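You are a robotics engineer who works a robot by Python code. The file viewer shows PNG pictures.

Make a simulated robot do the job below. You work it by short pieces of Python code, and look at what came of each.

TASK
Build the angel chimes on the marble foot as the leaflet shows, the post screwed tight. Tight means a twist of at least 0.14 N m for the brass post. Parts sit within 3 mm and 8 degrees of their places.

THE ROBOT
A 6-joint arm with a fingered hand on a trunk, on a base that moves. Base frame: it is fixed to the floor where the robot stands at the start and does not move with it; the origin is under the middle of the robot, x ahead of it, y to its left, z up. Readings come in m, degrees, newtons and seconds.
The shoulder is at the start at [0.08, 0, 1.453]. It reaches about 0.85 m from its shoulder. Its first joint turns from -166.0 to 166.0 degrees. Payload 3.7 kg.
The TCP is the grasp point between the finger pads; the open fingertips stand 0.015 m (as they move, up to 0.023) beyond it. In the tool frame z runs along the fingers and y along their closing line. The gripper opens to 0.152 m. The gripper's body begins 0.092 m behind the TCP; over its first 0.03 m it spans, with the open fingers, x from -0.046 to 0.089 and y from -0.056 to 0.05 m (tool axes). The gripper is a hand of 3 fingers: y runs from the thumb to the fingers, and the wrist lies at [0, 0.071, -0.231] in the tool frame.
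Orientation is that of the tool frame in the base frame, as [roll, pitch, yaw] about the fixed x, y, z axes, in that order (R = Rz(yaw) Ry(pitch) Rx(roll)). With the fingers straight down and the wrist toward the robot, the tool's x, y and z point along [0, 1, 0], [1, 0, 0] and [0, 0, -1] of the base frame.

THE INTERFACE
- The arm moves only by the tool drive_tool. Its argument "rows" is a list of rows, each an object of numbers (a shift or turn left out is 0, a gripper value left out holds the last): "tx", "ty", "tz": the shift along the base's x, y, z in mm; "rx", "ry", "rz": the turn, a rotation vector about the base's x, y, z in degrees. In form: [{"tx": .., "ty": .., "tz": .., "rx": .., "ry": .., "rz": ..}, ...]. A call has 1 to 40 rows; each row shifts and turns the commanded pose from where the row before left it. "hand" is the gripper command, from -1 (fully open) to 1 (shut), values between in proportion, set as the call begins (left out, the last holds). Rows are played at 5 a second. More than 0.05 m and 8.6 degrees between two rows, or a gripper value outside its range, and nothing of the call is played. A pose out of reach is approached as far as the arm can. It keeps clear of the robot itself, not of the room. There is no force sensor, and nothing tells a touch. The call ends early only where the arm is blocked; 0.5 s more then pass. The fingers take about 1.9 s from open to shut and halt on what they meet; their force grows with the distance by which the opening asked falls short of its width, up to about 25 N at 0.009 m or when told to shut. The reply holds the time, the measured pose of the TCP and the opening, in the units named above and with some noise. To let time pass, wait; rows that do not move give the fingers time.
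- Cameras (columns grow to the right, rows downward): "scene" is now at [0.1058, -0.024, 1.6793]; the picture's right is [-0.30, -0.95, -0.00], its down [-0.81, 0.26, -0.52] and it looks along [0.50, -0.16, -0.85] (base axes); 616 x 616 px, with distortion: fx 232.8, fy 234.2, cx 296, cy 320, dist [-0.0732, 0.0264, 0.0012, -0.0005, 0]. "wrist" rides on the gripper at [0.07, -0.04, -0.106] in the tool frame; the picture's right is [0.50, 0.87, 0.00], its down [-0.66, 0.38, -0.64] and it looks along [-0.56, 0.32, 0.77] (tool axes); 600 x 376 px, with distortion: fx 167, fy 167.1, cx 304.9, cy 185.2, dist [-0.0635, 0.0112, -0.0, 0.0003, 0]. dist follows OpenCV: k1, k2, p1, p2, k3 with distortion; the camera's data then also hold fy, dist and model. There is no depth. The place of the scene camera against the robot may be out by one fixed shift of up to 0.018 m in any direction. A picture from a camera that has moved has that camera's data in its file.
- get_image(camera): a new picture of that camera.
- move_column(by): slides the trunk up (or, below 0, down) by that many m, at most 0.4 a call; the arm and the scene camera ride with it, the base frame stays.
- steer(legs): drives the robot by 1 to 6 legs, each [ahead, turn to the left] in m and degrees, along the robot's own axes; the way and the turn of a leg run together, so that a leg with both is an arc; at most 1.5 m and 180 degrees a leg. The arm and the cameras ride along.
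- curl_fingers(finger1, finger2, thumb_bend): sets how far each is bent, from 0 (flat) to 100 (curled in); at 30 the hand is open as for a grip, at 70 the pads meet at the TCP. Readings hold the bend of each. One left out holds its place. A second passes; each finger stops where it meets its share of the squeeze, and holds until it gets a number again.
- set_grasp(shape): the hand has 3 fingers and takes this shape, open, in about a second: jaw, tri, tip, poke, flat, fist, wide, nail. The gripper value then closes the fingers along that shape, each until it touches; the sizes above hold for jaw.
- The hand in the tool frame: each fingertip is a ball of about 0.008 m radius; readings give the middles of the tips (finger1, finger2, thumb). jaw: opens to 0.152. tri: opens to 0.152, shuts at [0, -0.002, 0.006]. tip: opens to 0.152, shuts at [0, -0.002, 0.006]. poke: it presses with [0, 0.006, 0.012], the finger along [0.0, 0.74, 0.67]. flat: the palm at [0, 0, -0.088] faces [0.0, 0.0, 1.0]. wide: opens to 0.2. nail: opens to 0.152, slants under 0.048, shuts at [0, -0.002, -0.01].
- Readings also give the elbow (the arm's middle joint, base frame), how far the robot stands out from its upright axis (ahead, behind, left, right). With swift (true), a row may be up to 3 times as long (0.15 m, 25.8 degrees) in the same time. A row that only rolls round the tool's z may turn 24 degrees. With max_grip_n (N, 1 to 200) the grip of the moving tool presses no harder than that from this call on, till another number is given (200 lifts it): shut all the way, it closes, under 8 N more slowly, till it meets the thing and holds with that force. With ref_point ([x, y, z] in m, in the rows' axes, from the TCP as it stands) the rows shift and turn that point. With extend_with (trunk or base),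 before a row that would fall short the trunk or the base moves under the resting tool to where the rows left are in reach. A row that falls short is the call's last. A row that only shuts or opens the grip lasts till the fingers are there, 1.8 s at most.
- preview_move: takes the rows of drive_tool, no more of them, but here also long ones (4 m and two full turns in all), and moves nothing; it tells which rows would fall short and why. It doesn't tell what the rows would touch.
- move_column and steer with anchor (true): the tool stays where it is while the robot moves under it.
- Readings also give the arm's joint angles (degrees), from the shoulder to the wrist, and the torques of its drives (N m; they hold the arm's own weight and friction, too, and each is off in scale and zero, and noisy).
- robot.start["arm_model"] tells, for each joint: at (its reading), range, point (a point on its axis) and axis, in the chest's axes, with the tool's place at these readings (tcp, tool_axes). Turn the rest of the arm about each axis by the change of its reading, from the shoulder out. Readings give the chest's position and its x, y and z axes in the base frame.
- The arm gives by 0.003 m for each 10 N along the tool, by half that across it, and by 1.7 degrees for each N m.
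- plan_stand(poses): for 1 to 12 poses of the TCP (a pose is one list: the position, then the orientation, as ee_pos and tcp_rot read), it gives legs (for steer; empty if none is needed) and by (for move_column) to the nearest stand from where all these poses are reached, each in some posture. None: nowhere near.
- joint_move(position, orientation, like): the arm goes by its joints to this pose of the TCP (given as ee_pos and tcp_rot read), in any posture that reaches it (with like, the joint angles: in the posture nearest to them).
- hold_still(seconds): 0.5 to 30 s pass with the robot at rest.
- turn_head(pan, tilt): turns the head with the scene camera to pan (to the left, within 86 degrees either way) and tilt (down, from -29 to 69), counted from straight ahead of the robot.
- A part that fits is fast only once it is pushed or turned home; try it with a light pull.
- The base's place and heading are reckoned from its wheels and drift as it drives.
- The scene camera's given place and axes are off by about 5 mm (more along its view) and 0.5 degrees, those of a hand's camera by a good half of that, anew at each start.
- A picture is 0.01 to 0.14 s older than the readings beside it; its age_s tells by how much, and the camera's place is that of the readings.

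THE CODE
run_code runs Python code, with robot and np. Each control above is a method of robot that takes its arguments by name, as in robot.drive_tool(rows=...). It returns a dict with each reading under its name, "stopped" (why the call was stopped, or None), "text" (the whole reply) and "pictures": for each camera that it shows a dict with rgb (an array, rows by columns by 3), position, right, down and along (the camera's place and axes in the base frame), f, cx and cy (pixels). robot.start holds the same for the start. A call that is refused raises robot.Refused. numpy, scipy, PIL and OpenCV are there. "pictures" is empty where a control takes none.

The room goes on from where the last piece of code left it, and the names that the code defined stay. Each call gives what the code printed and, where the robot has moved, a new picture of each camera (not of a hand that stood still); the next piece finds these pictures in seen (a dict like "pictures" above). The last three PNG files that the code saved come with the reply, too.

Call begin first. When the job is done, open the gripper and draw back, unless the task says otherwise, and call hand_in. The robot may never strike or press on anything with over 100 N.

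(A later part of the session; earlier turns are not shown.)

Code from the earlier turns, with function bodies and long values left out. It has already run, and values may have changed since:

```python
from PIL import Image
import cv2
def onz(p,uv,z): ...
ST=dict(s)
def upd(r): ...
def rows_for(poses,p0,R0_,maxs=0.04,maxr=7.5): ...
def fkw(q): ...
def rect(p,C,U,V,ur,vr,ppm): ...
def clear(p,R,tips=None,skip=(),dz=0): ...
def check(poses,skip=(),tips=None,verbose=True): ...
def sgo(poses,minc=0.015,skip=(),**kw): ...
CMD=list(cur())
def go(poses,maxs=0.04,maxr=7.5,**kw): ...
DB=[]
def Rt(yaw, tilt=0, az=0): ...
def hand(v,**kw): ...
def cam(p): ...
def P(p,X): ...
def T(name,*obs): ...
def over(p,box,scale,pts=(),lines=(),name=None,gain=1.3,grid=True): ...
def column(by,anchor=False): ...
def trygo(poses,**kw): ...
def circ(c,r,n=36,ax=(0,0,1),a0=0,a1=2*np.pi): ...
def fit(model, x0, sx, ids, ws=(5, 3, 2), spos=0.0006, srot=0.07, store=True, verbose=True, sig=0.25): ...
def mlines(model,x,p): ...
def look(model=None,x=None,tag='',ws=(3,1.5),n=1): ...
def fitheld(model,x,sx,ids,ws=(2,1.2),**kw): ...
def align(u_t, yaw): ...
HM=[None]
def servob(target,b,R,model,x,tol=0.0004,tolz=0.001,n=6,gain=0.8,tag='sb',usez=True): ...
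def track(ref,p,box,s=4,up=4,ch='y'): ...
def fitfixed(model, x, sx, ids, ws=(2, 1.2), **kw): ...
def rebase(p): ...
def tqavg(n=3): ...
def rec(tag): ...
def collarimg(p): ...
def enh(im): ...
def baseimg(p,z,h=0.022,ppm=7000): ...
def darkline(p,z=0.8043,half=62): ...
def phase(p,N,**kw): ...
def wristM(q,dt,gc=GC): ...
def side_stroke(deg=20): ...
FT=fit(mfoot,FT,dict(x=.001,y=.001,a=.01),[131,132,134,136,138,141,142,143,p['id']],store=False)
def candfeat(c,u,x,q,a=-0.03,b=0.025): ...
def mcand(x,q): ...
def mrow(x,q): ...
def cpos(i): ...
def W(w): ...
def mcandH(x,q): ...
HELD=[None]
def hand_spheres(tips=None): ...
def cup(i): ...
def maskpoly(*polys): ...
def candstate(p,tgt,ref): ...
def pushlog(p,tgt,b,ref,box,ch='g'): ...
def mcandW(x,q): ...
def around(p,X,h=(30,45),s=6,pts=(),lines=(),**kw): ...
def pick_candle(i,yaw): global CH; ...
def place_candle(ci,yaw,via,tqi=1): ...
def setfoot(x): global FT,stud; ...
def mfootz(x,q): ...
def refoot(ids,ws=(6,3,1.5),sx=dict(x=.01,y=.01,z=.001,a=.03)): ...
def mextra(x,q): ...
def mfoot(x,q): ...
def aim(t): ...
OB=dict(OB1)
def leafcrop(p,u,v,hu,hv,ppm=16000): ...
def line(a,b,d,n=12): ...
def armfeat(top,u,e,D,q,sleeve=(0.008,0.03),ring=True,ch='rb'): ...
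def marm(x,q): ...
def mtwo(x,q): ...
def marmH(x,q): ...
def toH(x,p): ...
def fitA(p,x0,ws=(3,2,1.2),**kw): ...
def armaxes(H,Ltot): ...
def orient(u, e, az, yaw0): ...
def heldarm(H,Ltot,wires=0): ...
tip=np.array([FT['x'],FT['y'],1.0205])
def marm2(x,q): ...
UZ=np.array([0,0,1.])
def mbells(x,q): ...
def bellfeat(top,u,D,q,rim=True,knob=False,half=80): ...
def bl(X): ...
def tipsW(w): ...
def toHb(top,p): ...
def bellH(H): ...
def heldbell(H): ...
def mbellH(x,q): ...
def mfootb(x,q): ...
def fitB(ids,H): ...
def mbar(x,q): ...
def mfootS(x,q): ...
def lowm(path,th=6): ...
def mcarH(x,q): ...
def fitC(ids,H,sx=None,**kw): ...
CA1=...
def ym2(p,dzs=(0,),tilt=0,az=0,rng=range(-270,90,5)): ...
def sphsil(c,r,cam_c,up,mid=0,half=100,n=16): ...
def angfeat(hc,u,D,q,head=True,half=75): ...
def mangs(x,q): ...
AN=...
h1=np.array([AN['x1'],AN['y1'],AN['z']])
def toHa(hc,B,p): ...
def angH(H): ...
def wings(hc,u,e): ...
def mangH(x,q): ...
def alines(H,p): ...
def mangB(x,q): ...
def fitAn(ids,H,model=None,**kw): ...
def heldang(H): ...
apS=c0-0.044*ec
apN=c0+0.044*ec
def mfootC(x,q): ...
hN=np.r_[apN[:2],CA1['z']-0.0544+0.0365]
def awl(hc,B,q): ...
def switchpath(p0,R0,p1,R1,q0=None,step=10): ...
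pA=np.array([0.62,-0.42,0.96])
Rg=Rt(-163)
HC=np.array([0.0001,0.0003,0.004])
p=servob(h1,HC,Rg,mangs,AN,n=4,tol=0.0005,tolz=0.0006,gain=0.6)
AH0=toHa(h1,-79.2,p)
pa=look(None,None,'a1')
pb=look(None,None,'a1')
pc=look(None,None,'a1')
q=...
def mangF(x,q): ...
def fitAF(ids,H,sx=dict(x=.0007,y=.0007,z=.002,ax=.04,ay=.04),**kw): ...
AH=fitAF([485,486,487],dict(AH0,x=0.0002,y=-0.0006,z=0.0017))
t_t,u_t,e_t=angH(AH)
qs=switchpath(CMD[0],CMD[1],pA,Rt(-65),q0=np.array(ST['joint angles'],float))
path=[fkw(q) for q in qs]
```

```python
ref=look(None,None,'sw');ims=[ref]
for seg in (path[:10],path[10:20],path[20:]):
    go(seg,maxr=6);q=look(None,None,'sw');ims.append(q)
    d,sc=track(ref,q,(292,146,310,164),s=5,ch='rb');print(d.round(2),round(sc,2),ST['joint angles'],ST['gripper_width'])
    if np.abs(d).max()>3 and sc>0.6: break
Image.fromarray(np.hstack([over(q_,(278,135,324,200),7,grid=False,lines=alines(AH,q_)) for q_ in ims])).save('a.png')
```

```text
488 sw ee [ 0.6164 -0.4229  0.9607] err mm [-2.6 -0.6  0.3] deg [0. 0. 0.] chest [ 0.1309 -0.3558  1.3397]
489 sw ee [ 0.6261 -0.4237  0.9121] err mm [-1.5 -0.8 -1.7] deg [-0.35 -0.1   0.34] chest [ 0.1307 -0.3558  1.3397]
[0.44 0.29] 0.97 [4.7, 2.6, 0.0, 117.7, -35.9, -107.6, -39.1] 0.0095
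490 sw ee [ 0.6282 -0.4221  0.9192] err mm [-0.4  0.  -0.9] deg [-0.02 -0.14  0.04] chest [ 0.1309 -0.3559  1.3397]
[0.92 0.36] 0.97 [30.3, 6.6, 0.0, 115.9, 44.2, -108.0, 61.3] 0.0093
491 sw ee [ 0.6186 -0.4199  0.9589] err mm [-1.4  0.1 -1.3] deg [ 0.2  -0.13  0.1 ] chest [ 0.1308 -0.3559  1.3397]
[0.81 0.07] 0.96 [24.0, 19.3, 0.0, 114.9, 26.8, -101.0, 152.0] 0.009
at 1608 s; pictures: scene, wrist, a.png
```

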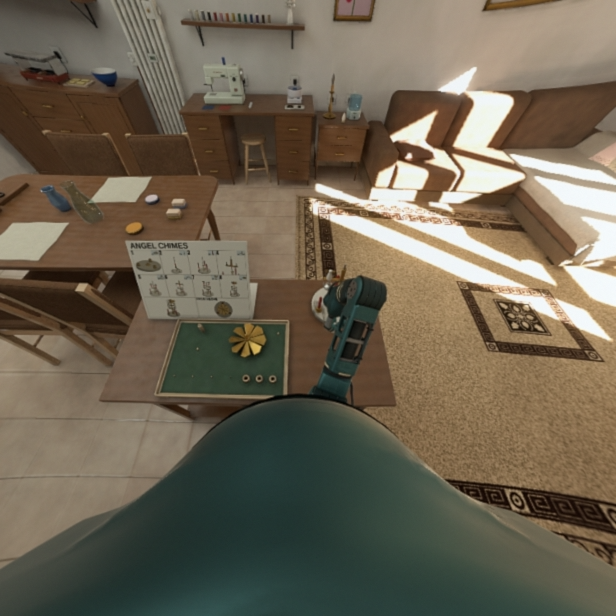

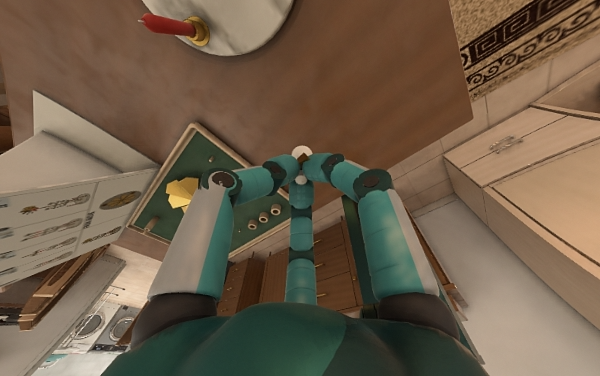

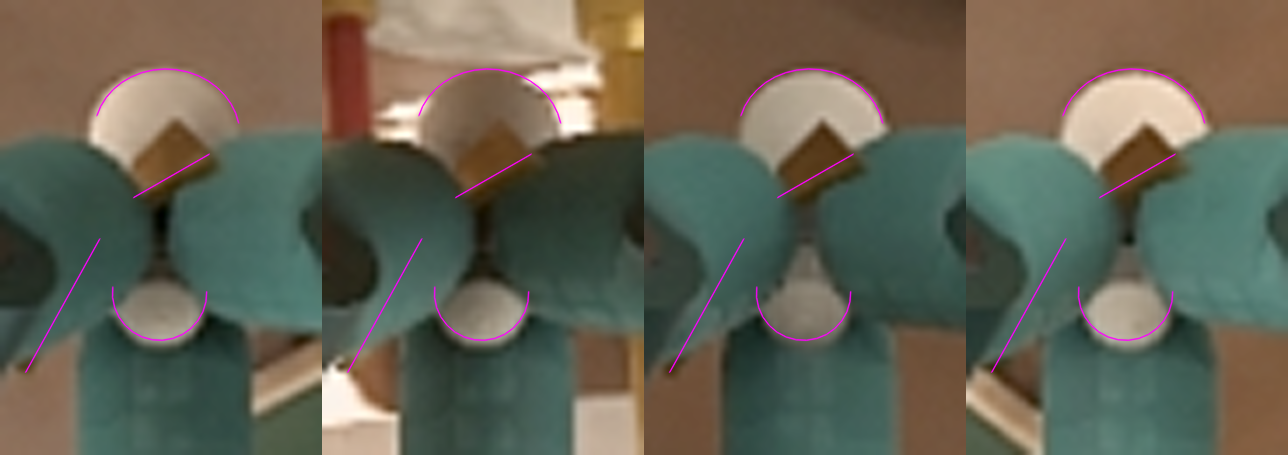

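```python
def mangF(x,q):
    t,u,e=angH(x);hc=q['t']+q['R']@t;u=q['R']@u
    return angfeat(hc,u,x,q,head=False,half=85)+[sphsil(hc,x['rh'],q['c'],u,0,45,10)+('r',-1)]
sx=dict(x=.0002,y=.0002,z=.004,ax=.04,ay=.04)
r0=fitAF([480,481],AH0,sx);print('check before grip',angH(r0)[0],angH(AH0)[0])
q=look(None,None,'a1',n=3)
AH=fitAF([491,q['id']],dict(AH,x=0.0002,y=-0.0005,z=0.0008),sx);t_t,u_t,e_t=angH(AH);b_t=t_t-u_t*AH['H'];print(t_t,u_t,e_t,b_t)
HELD[0]=heldang(AH)
R_=align(u_t,-82);w=R_@e_t;Y=-82+(0.5-np.degrees(np.arctan2(w[1],w[0])));Rp=align(u_t,Y);print('Y',Y)
for dep in (-0.03,0,0.0147): print(dep,clear(apS-[0,0,dep]-Rp@b_t,Rp,None,skip=[k for k in OB if k.startswith('cb')]))
tp=apS+[0,0,0.03]-Rp@b_t
path=[(np.array([0.70,-0.50,1.02]),Rt(-75)),(np.r_[tp[0]-0.02,tp[1]-0.025,1.04],Rp)]
sgo(path,minc=0.012);q1=look(mfoot,FT,'a1',n=2)
sgo([(tp,Rp)],minc=0.008)
p=servob(apS+[0,0,0.03],b_t,Rp,mfoot,FT,n=1,tol=0.001,tolz=0.002)
Image.fromarray(np.hstack([over(q,(230,60,350,200),5,lines=alines(AH,q)+mlines(marm2,CA1,q)+mlines(mfoot,FT,q),pts=[apN,apS,tip],grid=False) for q in (q1,p)])).save('a.png')
```

```text
edges 56 med px 0.134 x=0.0003(0.18) y=-0.0001(0.13) z=0.0040(0.26) ax=-0.0012(3.91) ay=0.0027(3.43)
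check before grip [ 0.0003 -0.0001  0.004 ] [ 0.0003 -0.0001  0.0044]
492 a1 ee [ 0.6187 -0.4198  0.9589] err mm [-1.3  0.2 -1.3] deg [ 0.11 -0.17  0.1 ] chest [ 0.1308 -0.3559  1.3397]
edges 56 med px 0.074 x=0.0004(0.18) y=-0.0001(0.12) z=0.0006(0.25) ax=0.0215(3.33) ay=-0.0274(3.30)
[ 0.0004 -0.0001  0.0006] [ 0.0215 -0.0274 -0.9994] [ 0.1057 -0.994   0.0295] [-0.0004  0.0009  0.0371]
Y -83.41566022999945
-0.03 (np.float64(0.020999293428085535), 'post', array([ 22.3667,  53.0799,   0.    ,  63.8516,  14.3018, -77.7714, 160.5081]), np.float64(11.491878371423581))
0 (np.float64(0.013569252727474727), 'post', array([ 22.3063,  51.0876,   0.    ,  61.3296,  14.5523, -73.3855, 159.4019]), np.float64(12.598122297425448))
0.0147 (np.float64(0.011161667256444343), 'barm', array([ 22.2768,  50.2736,   0.    ,  59.7697,  14.7253, -71.0818, 158.8   ]), np.float64(13.200028811341099))
clear 0.047 cb1 margin 13.0 jump 3.0 q_end [ 26.  52.   0.  70.  16. -83. 159.]
493 a1 ee [ 0.7919 -0.5082  1.0368] err mm [-0.4 -0.6 -3.2] deg [-0.27  0.04  0.23] chest [ 0.1312 -0.356   1.3397]
clear 0.021 post margin 11.5 jump 2.0 q_end [ 22.  53.   0.  64.  14. -78. 161.]
494 sb ee [ 0.8126 -0.4847  1.021 ] err mm [ 0.3 -2.1 -4.7] deg [-0.15 -0.15  0.14] chest [ 0.1307 -0.3562  1.3397]
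   off mm [-0.19  1.07  4.33] deg [ 0.14  0.14 -0.19]
495 sb ee [ 0.8118 -0.4818  1.0254] err mm [-0.4 -0.1 -3.8] deg [-0.15 -0.15  0.14] chest [ 0.1309 -0.3559  1.3397]
   off mm [ 0.74 -0.39 -0.21] deg [ 0.2   0.13 -0.16]
at 1614 s; pictures: scene, wrist, a.png
```

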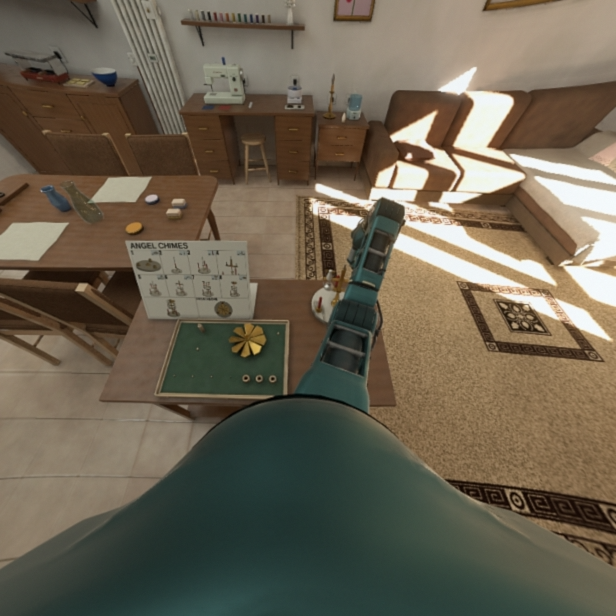

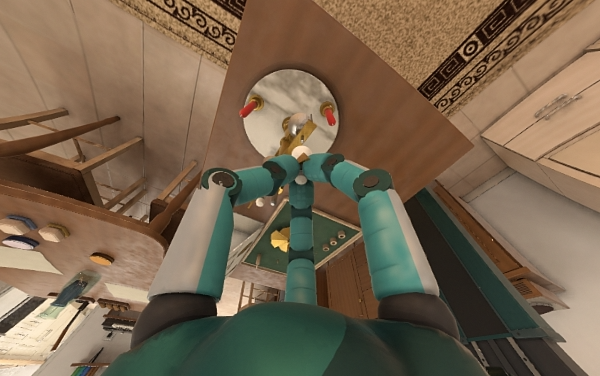

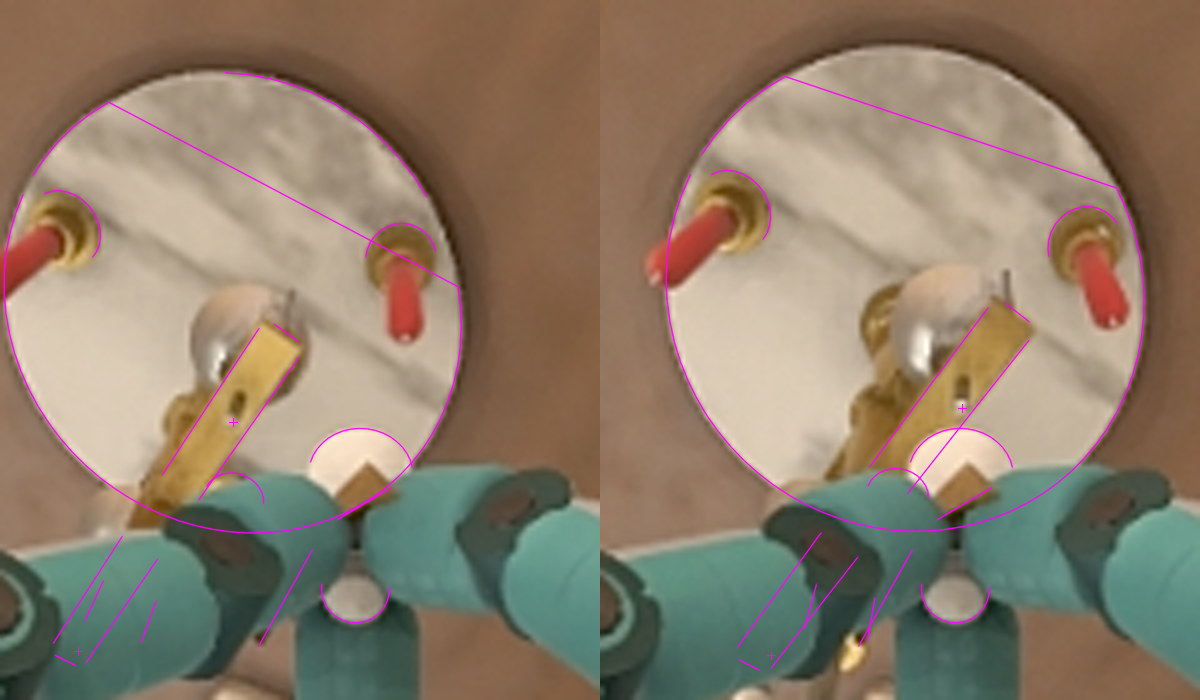

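```python
def mbarS(x,q):
    e=np.array([np.cos(x['a']),np.sin(x['a']),0]);n=np.cross(UZ,e);b=np.array([x['x'],x['y'],x['z']-x['h']]);F=[]
    for sn in (1,-1):
        dn=-UZ*x['t'] if (q['c']-b)@n*sn>0 else 0*UZ
        F.append(line(b-e*0.061+n*sn*x['w']+dn,b-e*0.035+n*sn*x['w']+dn,n*sn,10)+('rb',-1))
    F.append(line(b-e*x['L']-n*x['w']*.6-UZ*x['t'],b-e*x['L']+n*x['w']*.6-UZ*x['t'],-e,5)+('rb',-1))
    return F
for ii in ([493],[494],[495],[493,494,495]):
    ms=[DB[i].pop('mask',None) for i in ii]
    x=fitfixed(mbarS,CA1,dict(a=.03,y=.0004,z=.0004),ii,ws=(2,1.2))
    for i,m in zip(ii,ms): DB[i]['mask']=m
    e=np.array([np.cos(x['a']),np.sin(x['a']),0]);print(np.degrees(x['a']),np.array([x['x'],x['y'],x['z']-0.0397])-0.044*e,apS)
apS2=np.array([x['x'],x['y'],x['z']-0.0397])-0.044*e;CA2=x
Image.fromarray(np.hstack([around(DB[i],apS-[0,0,0.008],h=(16,20),s=12,pts=[apS2],lines=mlines(mbarS,x,DB[i]),grid=False) for i in (493,494,495)])).save('a.png')
```

```text
edges 25 med px 0.068 a=1.5811(1.72) y=-0.4386(0.19) z=0.9985(0.38)
90.58813857011357 [ 0.8128 -0.4826  0.9588] [ 0.8125 -0.4829  0.9586]
edges 23 med px 0.092 a=1.5843(2.29) y=-0.4389(0.15) z=0.9983(0.38)
90.77509132159722 [ 0.8129 -0.4829  0.9586] [ 0.8125 -0.4829  0.9586]
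edges 24 med px 0.097 a=1.5804(2.21) y=-0.4389(0.14) z=0.9983(0.38)
90.55288238134234 [ 0.8128 -0.4829  0.9586] [ 0.8125 -0.4829  0.9586]
edges 72 med px 0.108 a=1.5818(1.50) y=-0.4388(0.12) z=0.9983(0.34)
90.63176056133685 [ 0.8128 -0.4828  0.9586] [ 0.8125 -0.4829  0.9586]
at 1614 s; pictures: a.png
```

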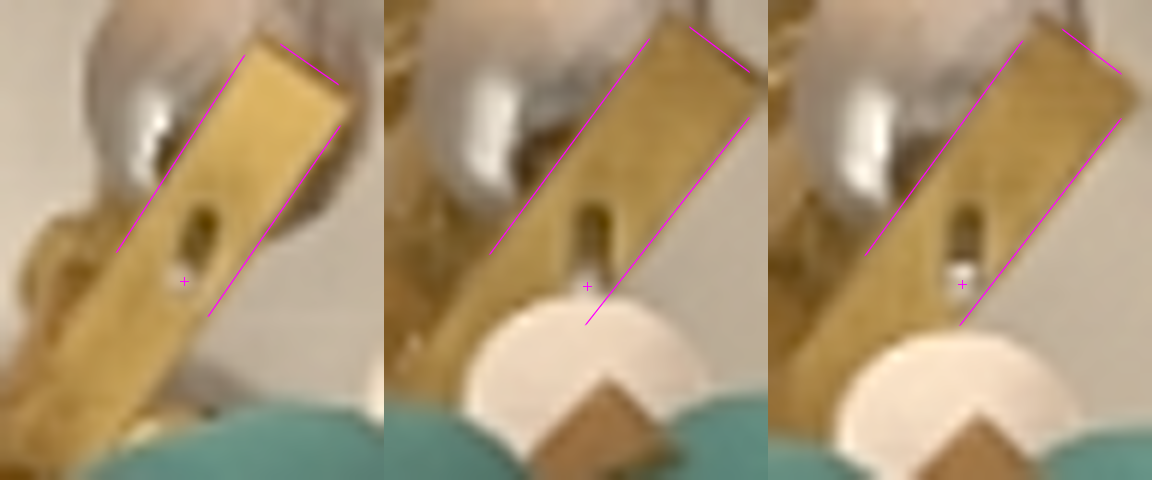

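```python
apS=apS2;CA1=CA2
AH=fitAF([493,494,495],AH,dict(x=.0002,y=.0002,z=.0005,ax=.02,ay=.02));t_t,u_t,e_t=angH(AH);b_t=t_t-u_t*AH['H'];print(b_t)
def mfootC(x,q): return mfoot(x,q)+mbarS(CA1,q)
Rn=align(u_t,Y);dR=Rn@p['Rt'].T;Rp=Rn
go([(CMD[0]+(apS+[0,0,0.007]-Rn@b_t-p['t']),dR@CMD[1])],maxs=0.008)
p=servob(apS+[0,0,0.003],b_t,Rp,mfootC,FT,n=5,tol=0.00035,tolz=0.0015,gain=0.6)
ref=p;t0=p['tq'].copy();box=(292,147,311,163)
for k in range(5):
    go([(CMD[0]+[0,0,-0.0018],CMD[1])])
    p=look(mfootC,FT,'ins');d=pushlog(p,apS,b_t,ref,box,ch='b')
    if p['tq'][1]<t0[1]-2.0 or np.abs(d).max()>1.2: break
Image.fromarray(np.hstack([over(q,(270,115,340,195),7,grid=False,lines=alines(AH,q)+mlines(mbarS,CA1,q)) for q in (ref,p)])).save('a.png')
```

```text
edges 80 med px 0.071 x=0.0004(0.16) y=-0.0000(0.11) z=0.0006(0.22) ax=0.0248(2.92) ay=-0.0220(2.74)
[-0.0005  0.0008  0.0371]
496 sb ee [ 0.8127 -0.4822  1.0046] err mm [-0.7 -0.1 -1.4] deg [-0.18 -0.17  0.19] chest [ 0.1309 -0.3559  1.3397]
   off mm [ 1.07 -1.24 -5.99] deg [ 0.05  0.02 -0.07]
497 sb ee [ 0.8132 -0.4841  1.001 ] err mm [-0.8 -1.3 -1.4] deg [-0.18 -0.17  0.19] chest [ 0.1309 -0.3559  1.3397]
   off mm [-0.16 -0.74 -2.45] deg [ 0.03  0.01 -0.09]
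498 sb ee [ 0.8139 -0.4817  0.9997] err mm [-0.1  1.6 -1.2] deg [-0.18 -0.17  0.19] chest [ 0.1309 -0.3559  1.3397]
   off mm [-0.63 -0.57 -1.33] deg [ 0.09  0.03 -0.05]
499 sb ee [ 0.8132 -0.4817  0.9991] err mm [-0.4  1.9 -1. ] deg [-0.18 -0.17  0.19] chest [ 0.1309 -0.3559  1.3397]
   off mm [ 0.23 -0.13  0.05] deg [ 0.05  0.02 -0.07]
500 ins ee [ 0.8136 -0.4827  0.9964] err mm [ 0.   0.9 -1.9] deg [-0.18 -0.17  0.19] chest [ 0.1309 -0.3559  1.3397]
   depth [-0.61 -0.03  1.61] slip px [0.04 0.04] 1.0 lag -1.0 tq [ 0.36 25.79  5.94  0.2   0.66]
501 ins ee [ 0.8135 -0.4834  0.995 ] err mm [-0.1  0.2 -1.5] deg [-0.18 -0.17  0.19] chest [ 0.1309 -0.3559  1.3397]
   depth [-0.18 -0.4  -0.53] slip px [0.05 0.08] 0.99 lag -1.3 tq [ 0.34 25.52  5.88  0.19  0.65]
502 ins ee [ 0.811  -0.4826  0.9942] err mm [-2.6  1.  -0.5] deg [-0.18 -0.17  0.29] chest [ 0.1309 -0.3559  1.3397]
   depth [-0.83  0.17 -1.96] slip px [-0.03  0.04] 0.99 lag -1.0 tq [ 0.41 25.72  5.94  0.2   0.63]
503 ins ee [ 0.8116 -0.4825  0.9923] err mm [-2.   1.1 -0.6] deg [-0.18 -0.17  0.29] chest [ 0.1309 -0.3559  1.3397]
   depth [-0.45 -0.09 -4.19] slip px [-0.05  0.13] 0.98 lag -1.4 tq [ 0.3  25.48  5.96  0.19  0.63]
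504 ins ee [ 0.8134 -0.4829  0.9897] err mm [-0.2  0.7 -1.4] deg [-0.18 -0.17  0.29] chest [ 0.1309 -0.3559  1.3397]
   depth [ 0.25 -0.44 -6.14] slip px [-0.11  0.16] 0.97 lag -1.5 tq [ 0.39 25.59  6.01  0.21  0.7 ]
at 1625 s; pictures: scene, wrist, a.png
```

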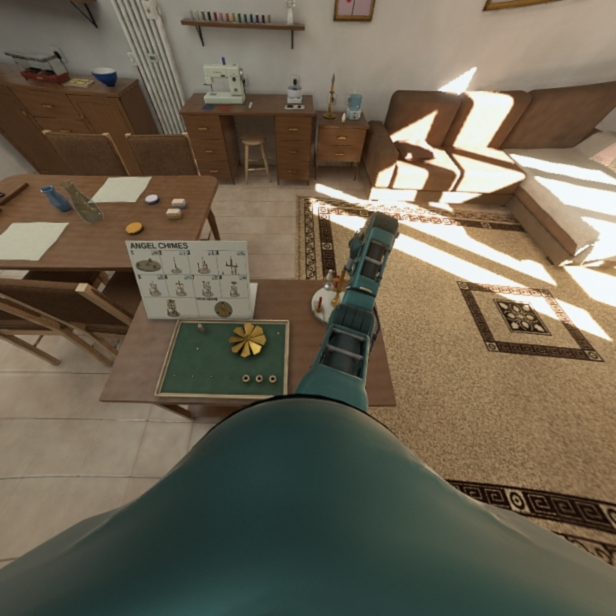

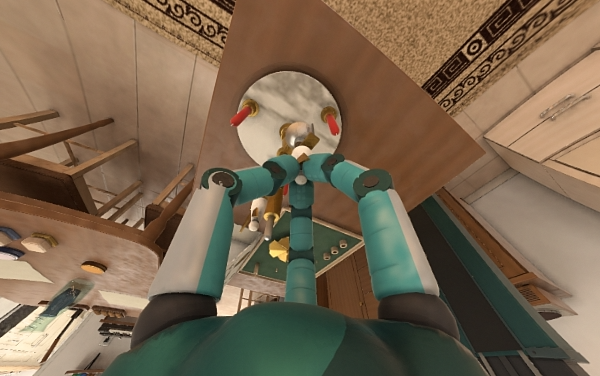

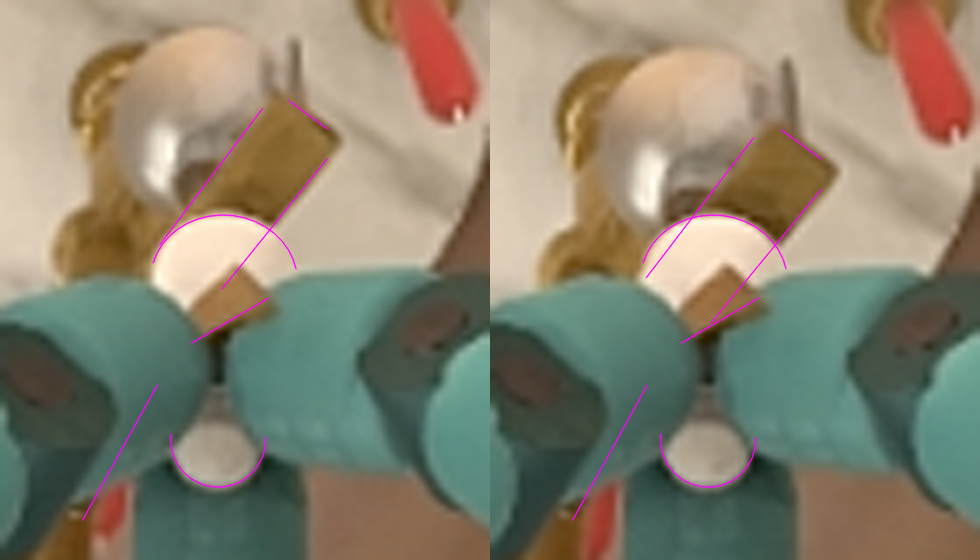

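```python
for dz in (0.003,0.0025,0.0015,0.001,0.001,0.001,0.001):
    w=p['t']+p['Rt']@b_t;ex=(apS-w);ex[2]=0;ex=np.clip(ex*0.25,-0.0003,0.0003)
    go([(CMD[0]+ex+[0,0,-dz],CMD[1])],maxs=0.002)
    p=look(mfootC,FT,'ins');d=pushlog(p,apS,b_t,ref,box,ch='b')
    dep=(p['t']+p['Rt']@b_t)[2]-apS[2]
    if p['tq'][1]<t0[1]-1.3 or np.abs(d).max()>1.2 or dep<-0.0158: break
over(p,(250,115,340,240),6,grid=False,lines=alines(AH,p)+mlines(mbarS,CA1,p),name='a.png');
for w in (0.018,0.021,0.024): print(w,clear(p['t'],p['Rt'],tipsW(w),skip=[k for k in OB if k.startswith('cb')])[:2])
```

```text
505 ins ee [ 0.8136 -0.4826  0.9857] err mm [ 0.1  0.9 -2.4] deg [-0.18 -0.17  0.19] chest [ 0.1309 -0.356   1.3397]
   depth [-0.24  0.75 -9.18] slip px [0.02 0.1 ] 0.98 lag -1.6 tq [ 0.14 25.61  5.97  0.34  0.65]
506 ins ee [ 0.8117 -0.4827  0.985 ] err mm [-1.9  1.  -0.6] deg [-0.27 -0.18  0.29] chest [ 0.1309 -0.3559  1.3397]
   depth [ -0.84   0.6  -10.39] slip px [-0.17  0.08] 0.98 lag -0.3 tq [ 0.23 25.47  5.85  0.23  0.6 ]
507 ins ee [ 0.8133 -0.4819  0.9847] err mm [-0.5  1.9  0.6] deg [-0.27 -0.18  0.29] chest [ 0.1309 -0.3559  1.3397]
   depth [ -0.44   0.37 -10.93] slip px [-0.16  0.23] 0.97 lag 0.7 tq [ 0.36 25.56  6.14  0.22  0.67]
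508 ins ee [ 0.8119 -0.4833  0.9829] err mm [-2.   0.6 -0.2] deg [-0.27 -0.18  0.29] chest [ 0.1309 -0.3559  1.3397]
   depth [ -1.11  -0.2  -12.34] slip px [-0.21  0.2 ] 0.96 lag 0.3 tq [ 0.36 25.79  5.93  0.19  0.66]
509 ins ee [ 0.8122 -0.4824  0.9815] err mm [-2.   1.5 -0.6] deg [-0.27 -0.18  0.29] chest [ 0.1309 -0.3559  1.3397]
   depth [ -0.62  -0.16 -13.54] slip px [-0.17  0.23] 0.95 lag 0.1 tq [ 0.32 25.39  5.97  0.19  0.66]
510 ins ee [ 0.8114 -0.4836  0.9817] err mm [-2.9  0.2  0.6] deg [-0.27 -0.18  0.29] chest [ 0.1305 -0.3559  1.3397]
   depth [ -0.23  -0.72 -14.54] slip px [-0.02  0.5 ] 0.93 lag 0.1 tq [ 0.25 23.72  5.28  0.23  0.53]
0.018 (np.float64(0.010515588587073977), 'barm')
0.021 (np.float64(0.010427855420717566), 'barm')
0.024 (np.float64(0.010379877616660404), 'barm')
at 1633 s; pictures: scene, wrist, a.png
```

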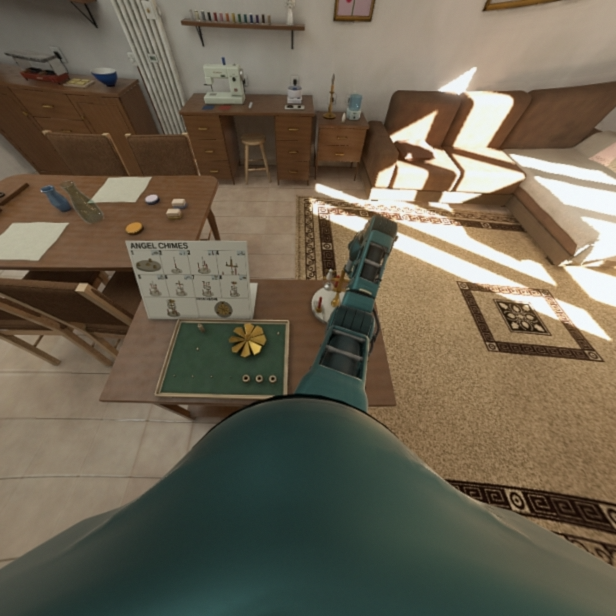

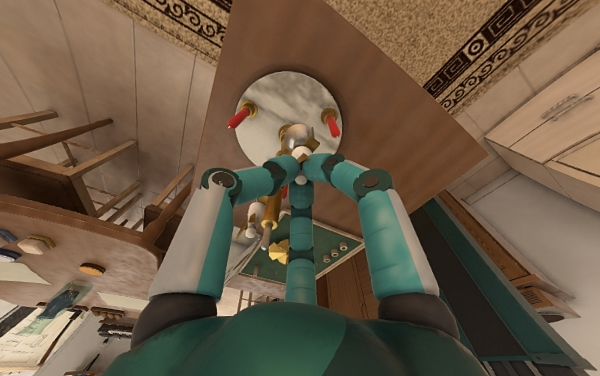

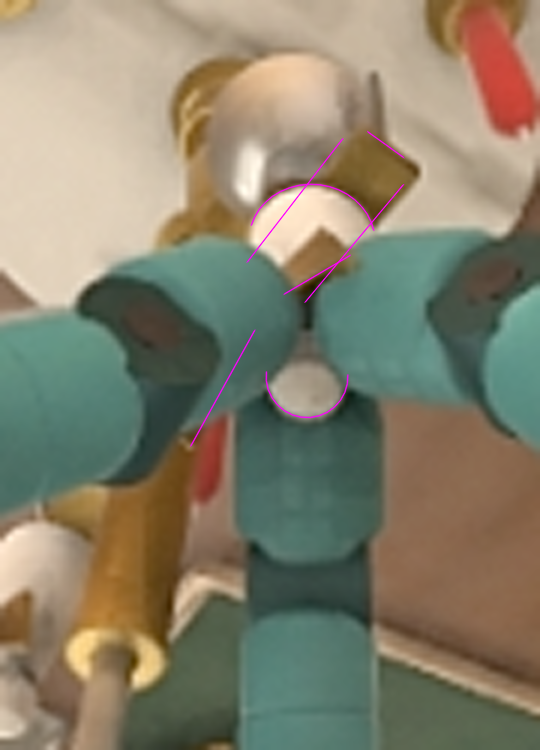

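```python
go([(CMD[0]+[0,0,0.0007],CMD[1])])
hand(W(0.016));hand(W(0.025));HELD[0]=None;HM[0]=None
pa=look(mfootC,FT,'rel')
go([(CMD[0]+[0,0,0.028],CMD[1])],maxs=0.006)
OB['angS']=(apS[0],apS[1],0.02,0.987)
sgo([(CMD[0]+[0,-0.004,0.04],CMD[1])],minc=0.006)
hand(W(0.06));pb=look(mfoot,FT,'rel',n=2)
sgo([(np.array([0.80,-0.43,1.06]),Rt(-50))],minc=0.01);pc=look(mfoot,FT,'rel',n=2)
hS=np.r_[apS[:2],CA1['z']-0.0544+0.0365]
Image.fromarray(np.hstack([around(q,(hS+hN)/2-[0,0,0.015],h=(55,65),s=4,lines=awl(hN,-2,q)+awl(hS,0.5,q),grid=False) for q in (pa,pb,pc)])).save('a.png')
```

```text
511 rel ee [ 0.8118 -0.4838  0.9815] err mm [-2.5  0.  -0.3] deg [-0.27 -0.18  0.29] chest [ 0.1309 -0.3559  1.3397]
clear 0.014 post margin 11.2 jump 1.1 q_end [ 23.  56.   0.  63.  14. -80. 161.]
512 rel ee [ 0.8146 -0.4853  1.0479] err mm [ 0.3  2.5 -1.9] deg [0.19 0.17 0.08] chest [ 0.1309 -0.3559  1.3397]
clear 0.022 post margin 13.2 jump 2.2 q_end [ 21.  58.   0.  63.  32. -93. 136.]
513 rel ee [ 0.7992 -0.4285  1.0585] err mm [-0.8  1.5 -1.5] deg [-0.13  0.15  0.1 ] chest [ 0.1309 -0.3558  1.3397]
at 1642 s; pictures: scene, wrist, a.png
```

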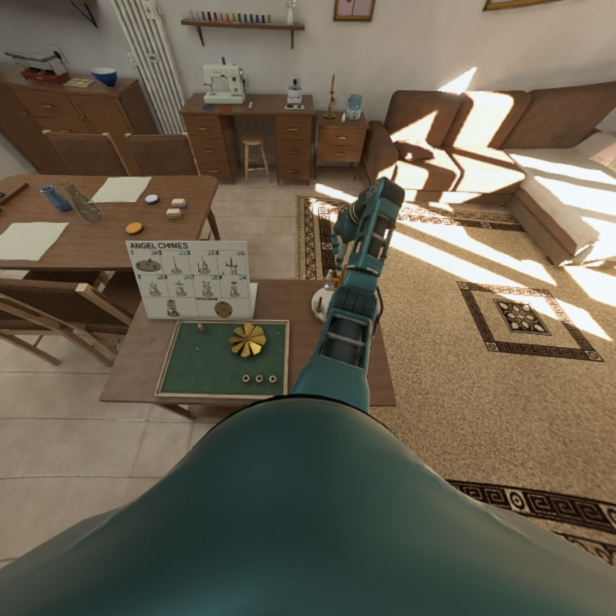

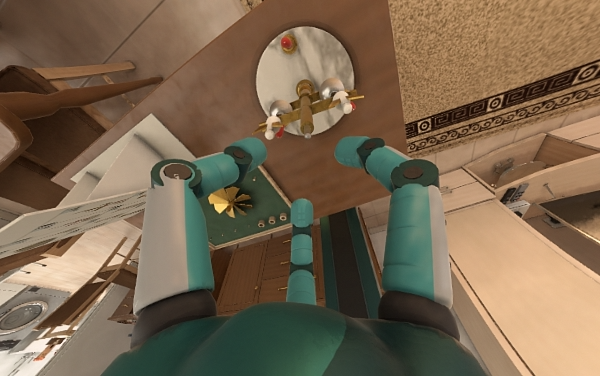

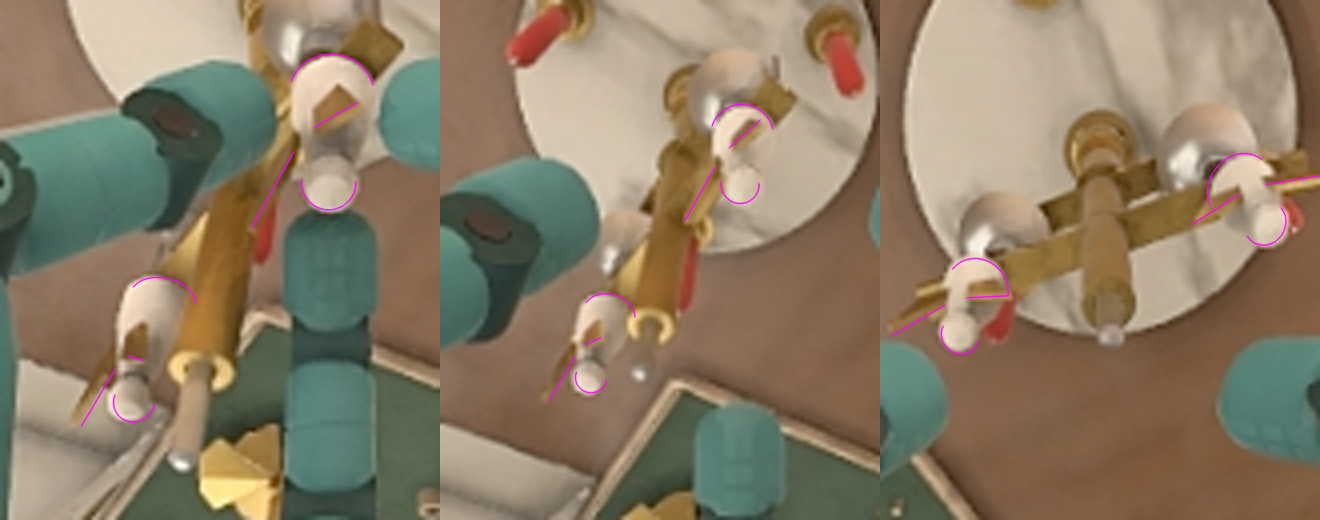

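```python
F0=np.array([0.607,-0.127,0.847])
ym2(F0,dzs=(0,));ym2(F0+[0,0,0.06],dzs=(0,));ym2(tip+[0,0,0.02],dzs=(0,));ym2(tip+[0,0,0.07],dzs=(0,))
hand(W(0.05))
sgo([(np.array([0.72,-0.36,1.05]),Rt(-45,4,0)),(np.array([0.64,-0.22,0.96]),Rt(-35,3,0)),(np.array([0.59,-0.125,0.90]),Rt(-30))])
fvs=[look(None,None,'fan',n=2)['id']]
for tpp,R in (([0.565,-0.13,0.89],Rt(-40)),([0.57,-0.15,0.89],Rt(5)),([0.61,-0.14,0.885],Rt(-10)),([0.60,-0.12,0.885],Rt(-45,20,135)),([0.57,-0.10,0.90],Rt(-30,15,-60))):
    if trygo([(np.array(tpp),R)],minc=0.012): fvs.append(look(None,None,'fan',n=2)['id'])
ims=[around(DB[i],F0-[0,0,0.02],h=(75,75),s=3,pts=[F0]) for i in fvs]
while len(ims)<6: ims.append(ims[0]*0)
Image.fromarray(np.vstack([np.hstack(ims[:3]),np.hstack(ims[3:])])).save('a.png');print(fvs)
```

```text
dz 0 [[-165, -70, -1], [-50, 45, 1]]
  dz 0 [[-145, -75, -1], [-45, 25, 1]]
  dz 0 [[-165, -110, -1], [-85, -35, 1]]
  dz 0 [[-170, -115, -1], [-85, -30, 1]]
clear 0.026 post margin 10.5 jump 3.9 q_end [-18.  18.   0. 103.  22. -87. 151.]
514 fan ee [ 0.5889 -0.1253  0.8972] err mm [-1.1 -0.3 -2.8] deg [-0.19 -0.12  0.3 ] chest [ 0.1308 -0.3557  1.3397]
clear 0.026 fan margin 10.0 jump 2.8 q_end [-21.  13.   0. 109.  15. -84. 162.]
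515 fan ee [ 0.5651 -0.1284  0.8867] err mm [ 0.1  1.6 -3.3] deg [-0.   0.   0.4] chest [ 0.1306 -0.3559  1.3397]
clear 0.023 fan margin 12.4 jump 3.3 q_end [ -12.   18.    0.  100.   41. -103.  120.]
516 fan ee [ 0.5683 -0.1476  0.8888] err mm [-1.7  2.4 -1.2] deg [-0.08 -0.21  0.4 ] chest [ 0.1309 -0.3557  1.3397]
clear 0.021 fan margin 14.4 jump 1.9 q_end [-12.  22.   0.  94.  35. -92. 129.]
517 fan ee [ 0.6074 -0.1385  0.8823] err mm [-2.6  1.5 -2.7] deg [-0.13 -0.18  0.3 ] chest [ 0.131  -0.3557  1.3397]
clear 0.011 fan margin 7.6 jump 2.6 q_end [-10.  22.   0.  91.  33. -82. 164.]
path not safe
clear 0.019 fan margin 16.4 jump 3.9 q_end [-32.  18.   0. 104.   2. -87. 156.]
518 fan ee [ 0.5683 -0.0986  0.8988] err mm [-1.7  1.4 -1.2] deg [0.05 0.03 0.24] chest [ 0.1325 -0.3546  1.341 ]
[514, 515, 516, 517, 518]
at 1653 s; pictures: scene, wrist, a.png
```

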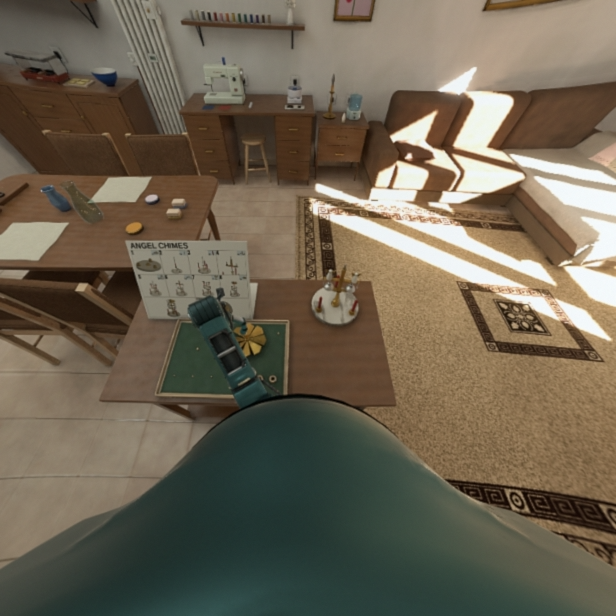

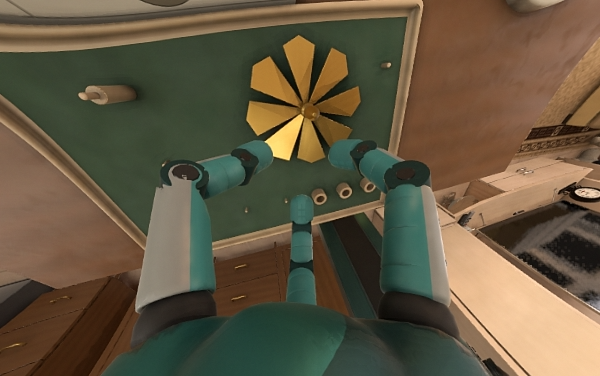

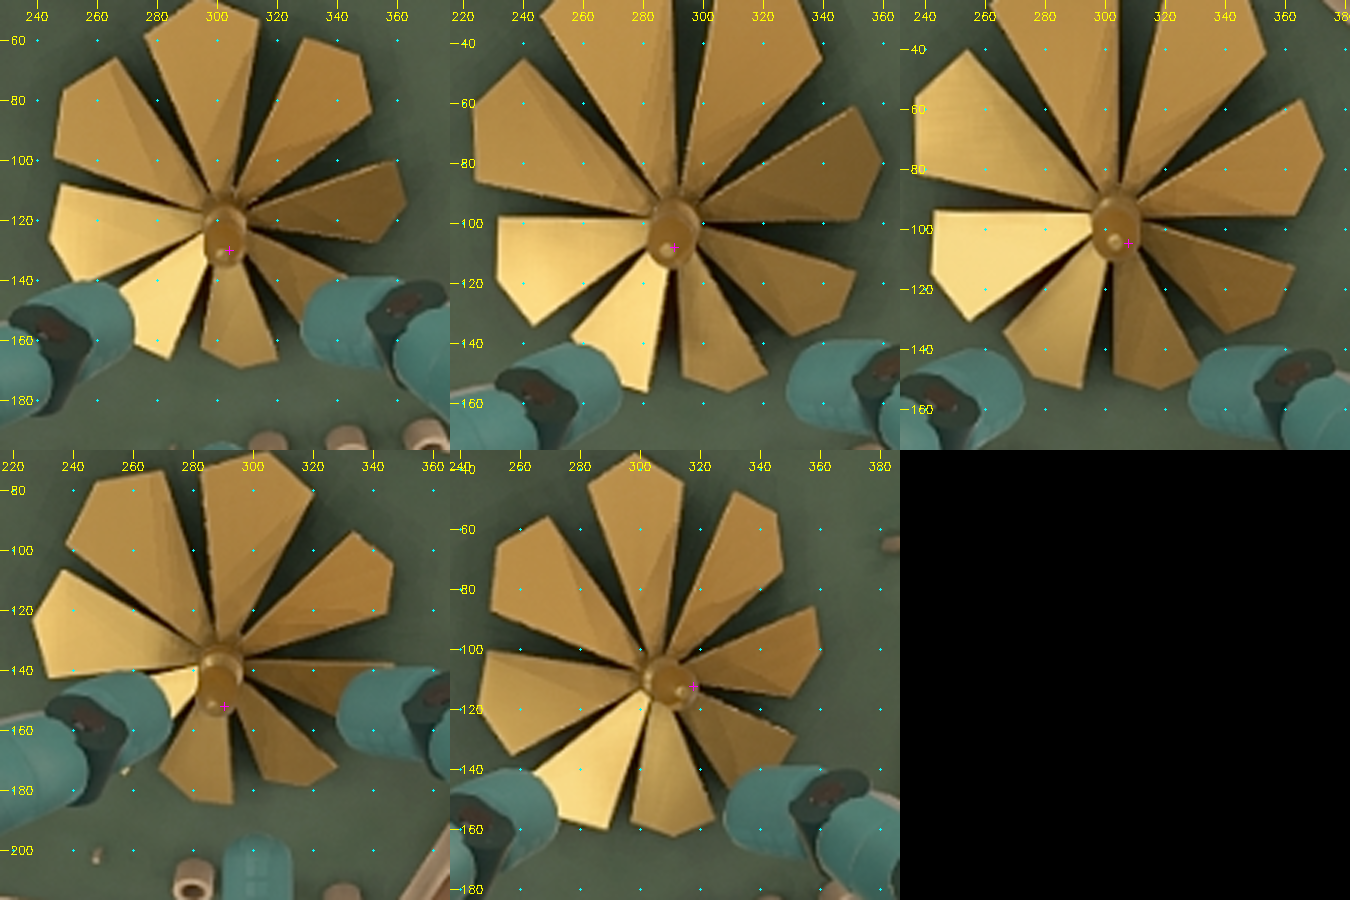

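```python
Image.fromarray(np.hstack([around(DB[i],F0-[0,0,0.02],h=(32,32),s=7,pts=[F0,F0-[0,0,0.02],F0-[0,0,0.04]]) for i in (447,480,385)])).save('a.png')
Image.fromarray(np.hstack([around(DB[i],F0-[0,0,0.012],h=(20,24),s=8,pts=[F0]) for i in (514,515,517,518)])).save('b.png')
for i,uvs in ((514,[(347.3,65.3),(329,59.5),(351.5,84),(363,115),(359,100.5),(353,127.5),(248.5,77),(266.5,65.5),(245.5,99)]),):
    for uv in uvs:
        X=onz(cam(DB[i]),uv,0.815)-F0;print(uv,round(np.hypot(X[0],X[1]),4),round(np.degrees(np.arctan2(X[1],X[0])),1))
```

```text
(347.3, 65.3) 0.0641 -38.6
(329, 59.5) 0.0588 -22.6
(351.5, 84) 0.0581 -53.3
(363, 115) 0.0646 -85.5
(359, 100.5) 0.0603 -70.9
(353, 127.5) 0.0566 -99.2
(248.5, 77) 0.0667 52.9
(266.5, 65.5) 0.0604 35.1
(245.5, 99) 0.0634 71.1
at 1653 s; pictures: a.png, b.png
```

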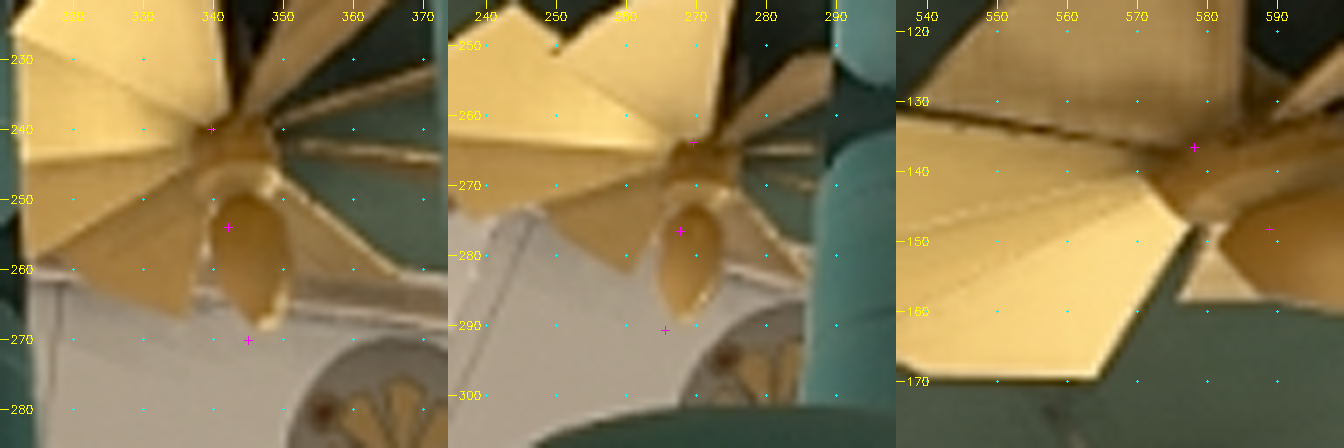

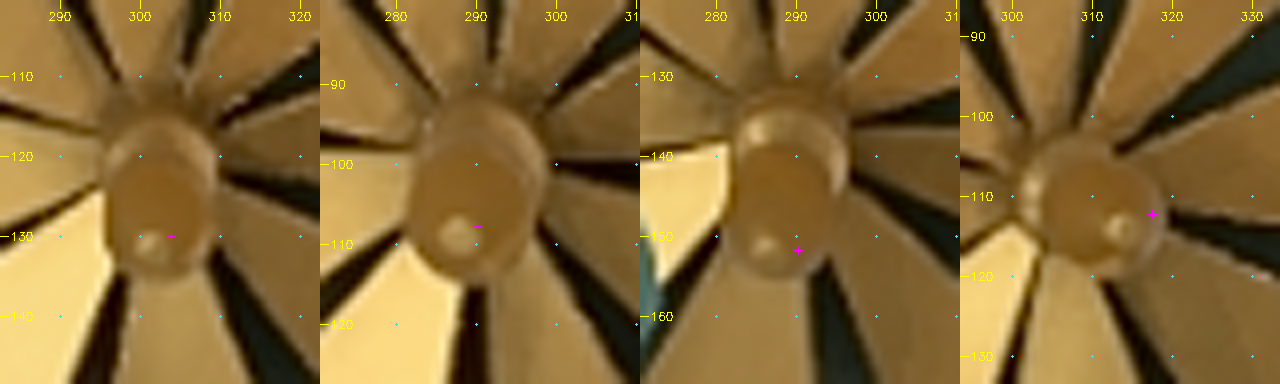

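```python
def fanpts(c,u,e,D):
    n=np.cross(u,e);out=[]
    for k in range(8):
        a=np.pi/4*k;er=np.cos(a)*e+np.sin(a)*n;et=np.cross(u,er)
        tp_=c+D['rt']*er+D['wt']*et+D['zt']*u
        cs=[c+D['rs']*er+s*D['w']*et+(D['zs']+s*D['dz'])*u for s in (1,-1)]
        ms=[c+0.02*er+s*D['w0']*et+(D['z0']+s*D['dz0'])*u for s in (1,-1)]
        out.append((tp_,cs,ms,er,et))
    return out
def fanfeat(c,u,e,D,q,ch='r',sg=-1):
    F=[]
    for tp_,cs,ms,er,et in fanpts(c,u,e,D):
        for s,cn,m in zip((1,-1),cs,ms):
            F.append(line(tp_+(cn-tp_)*0.2,tp_+(cn-tp_)*0.8,er+0.4*s*et,4)+(ch,sg))
            F.append(line(cn+(m-cn)*0.08,cn+(m-cn)*0.8,s*et,6)+(ch,sg))
    return F
def mfan(x,q): return fanfeat(np.array([x['x'],x['y'],x['z']]),UZ,np.array([np.cos(x['a']),np.sin(x['a']),0]),x,q)
FN0=dict(x=0.6075,y=-0.1255,z=0.813,a=np.radians(6),rt=0.066,wt=0.,zt=0.,rs=0.058,w=0.017,zs=0.,dz=0.,w0=0.006,z0=0.,dz0=0.)
tk=T('tipA',(514,(347.3,65.3)),(518,(345.2,54.5)),(517,(346.5,104.5)),(516,(373,75.5)))
c1=T('c1',(514,(329,59.5)),(518,(331.5,47.5)),(517,(333.3,93.7)),(516,(365.5,56.5)))
c2=T('c2',(514,(351.5,84)),(518,(347.2,74)),(517,(344.8,121)),(516,(363.5,95.3)))
tk2=T('tipB',(514,(248.5,77)),(518,(252.5,65.5)),(515,(223.5,60)))
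print(tk,c1,c2)
```

```text
tipA [ 0.6571 -0.167   0.8113] [[-0.9, -0.3], [0.4, 0.5], [0.4, -0.3], [-0.0, 0.3]]
c1 [ 0.6618 -0.1487  0.8181] [[-0.6, -0.5], [0.3, 0.2], [-0.1, -0.2], [0.0, 0.7]]
c2 [ 0.64   -0.1763  0.8015] [[-0.7, -0.2], [0.7, 0.2], [0.1, -0.5], [-0.2, 0.4]]
tipB [ 0.6475 -0.0719  0.8084] [[-0.3, -1.2], [0.4, -0.1], [0.2, 1.5]]
[ 0.6571 -0.167   0.8113] [ 0.6618 -0.1487  0.8181] [ 0.64   -0.1763  0.8015]
at 1653 s; pictures: none, as the robot has not moved
```

```python
FN0=dict(x=0.608,y=-0.1245,z=0.810,a=np.radians(4.5),rt=0.065,wt=0.,zt=0.,rs=0.057,w=0.0175,zs=0.,dz=0.0083,w0=0.0062,z0=0.,dz0=0.003)
FN=fit(mfan,FN0,dict(x=.003,y=.003,z=.003,a=.08,rt=.003,rs=.003,w=.003,dz=.003,w0=.002,dz0=.002,zs=.001,z0=.001,wt=.001),fvs,ws=(5,3,2,1.2),verbose=2)
print(np.degrees(FN['a']));fc=np.array([FN['x'],FN['y'],FN['z']])
prof=[(0.0,0.008),(0.009,0.008),(0.011,0.004),(0.016,0.006),(0.022,0.0065),(0.028,0.005),(0.034,0.0015)]
def hubl(c,u=UZ): return [circ(c+u*z,r,24,u)[0] for z,r in prof]
Image.fromarray(np.hstack([around(DB[i],fc+[0,0,0.01],h=(75,75),s=4,lines=mlines(mfan,FN,DB[i])) for i in (514,517)])).save('a.png')
ims=[]
for i in (447,480,385):
    q=DB[i]
    try: fit(mfan,FN,{},[i],ws=(4,2,1.2),verbose=False,spos=0.002,srot=0.3)
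    except Exception as e: print(e)
    w=q['c']-fc;w[2]=0;w/=np.linalg.norm(w);U=np.cross(UZ,w)
    im=rect(q,fc,U,UZ,(-0.02,0.02),(-0.015,0.045),10000).copy()
    for z in range(-10,45,5): cv2.line(im,(0,int((45-z)*10)),(30,int((45-z)*10)),(255,0,255),1);cv2.putText(im,str(z),(32,int((45-z)*10)+4),0,.4,(255,255,0),1)
    for r in (-10,-5,0,5,10): cv2.line(im,(200+r*10,0),(200+r*10,30),(255,0,255),1)
    ims.append(im[:600,:400]);print(np.degrees(np.arcsin((q['c']-fc)[2]/np.linalg.norm(q['c']-fc))))
Image.fromarray(np.hstack(ims)).save('b.png')
```

```text
edges 713 med px 0.086 x=0.6049(0.44) y=-0.1247(0.29) z=0.8106(1.40) a=0.1062(0.64) rt=0.0676(0.51) rs=0.0596(0.45) w=0.0175(0.13) dz=0.0074(0.11) w0=0.0064(0.04) dz0=0.0017(0.16) zs=-0.0001(0.26) z0=-0.0006(0.22) wt=-0.0000(0.08)
[[ 0.31  0.6  -0.38  0.01  0.02  0.02]
 [-0.72  0.35  0.45  0.01  0.   -0.03]
 [ 0.05 -0.22  0.22 -0.01 -0.02  0.01]
 [ 0.63 -0.15 -0.09 -0.05  0.01 -0.03]
 [-0.14 -0.57 -0.23 -0.01  0.02  0.02]]
6.084019390360863
30.588109258682103
23.859658121107195
32.231399967612425
at 1653 s; pictures: a.png, b.png
```

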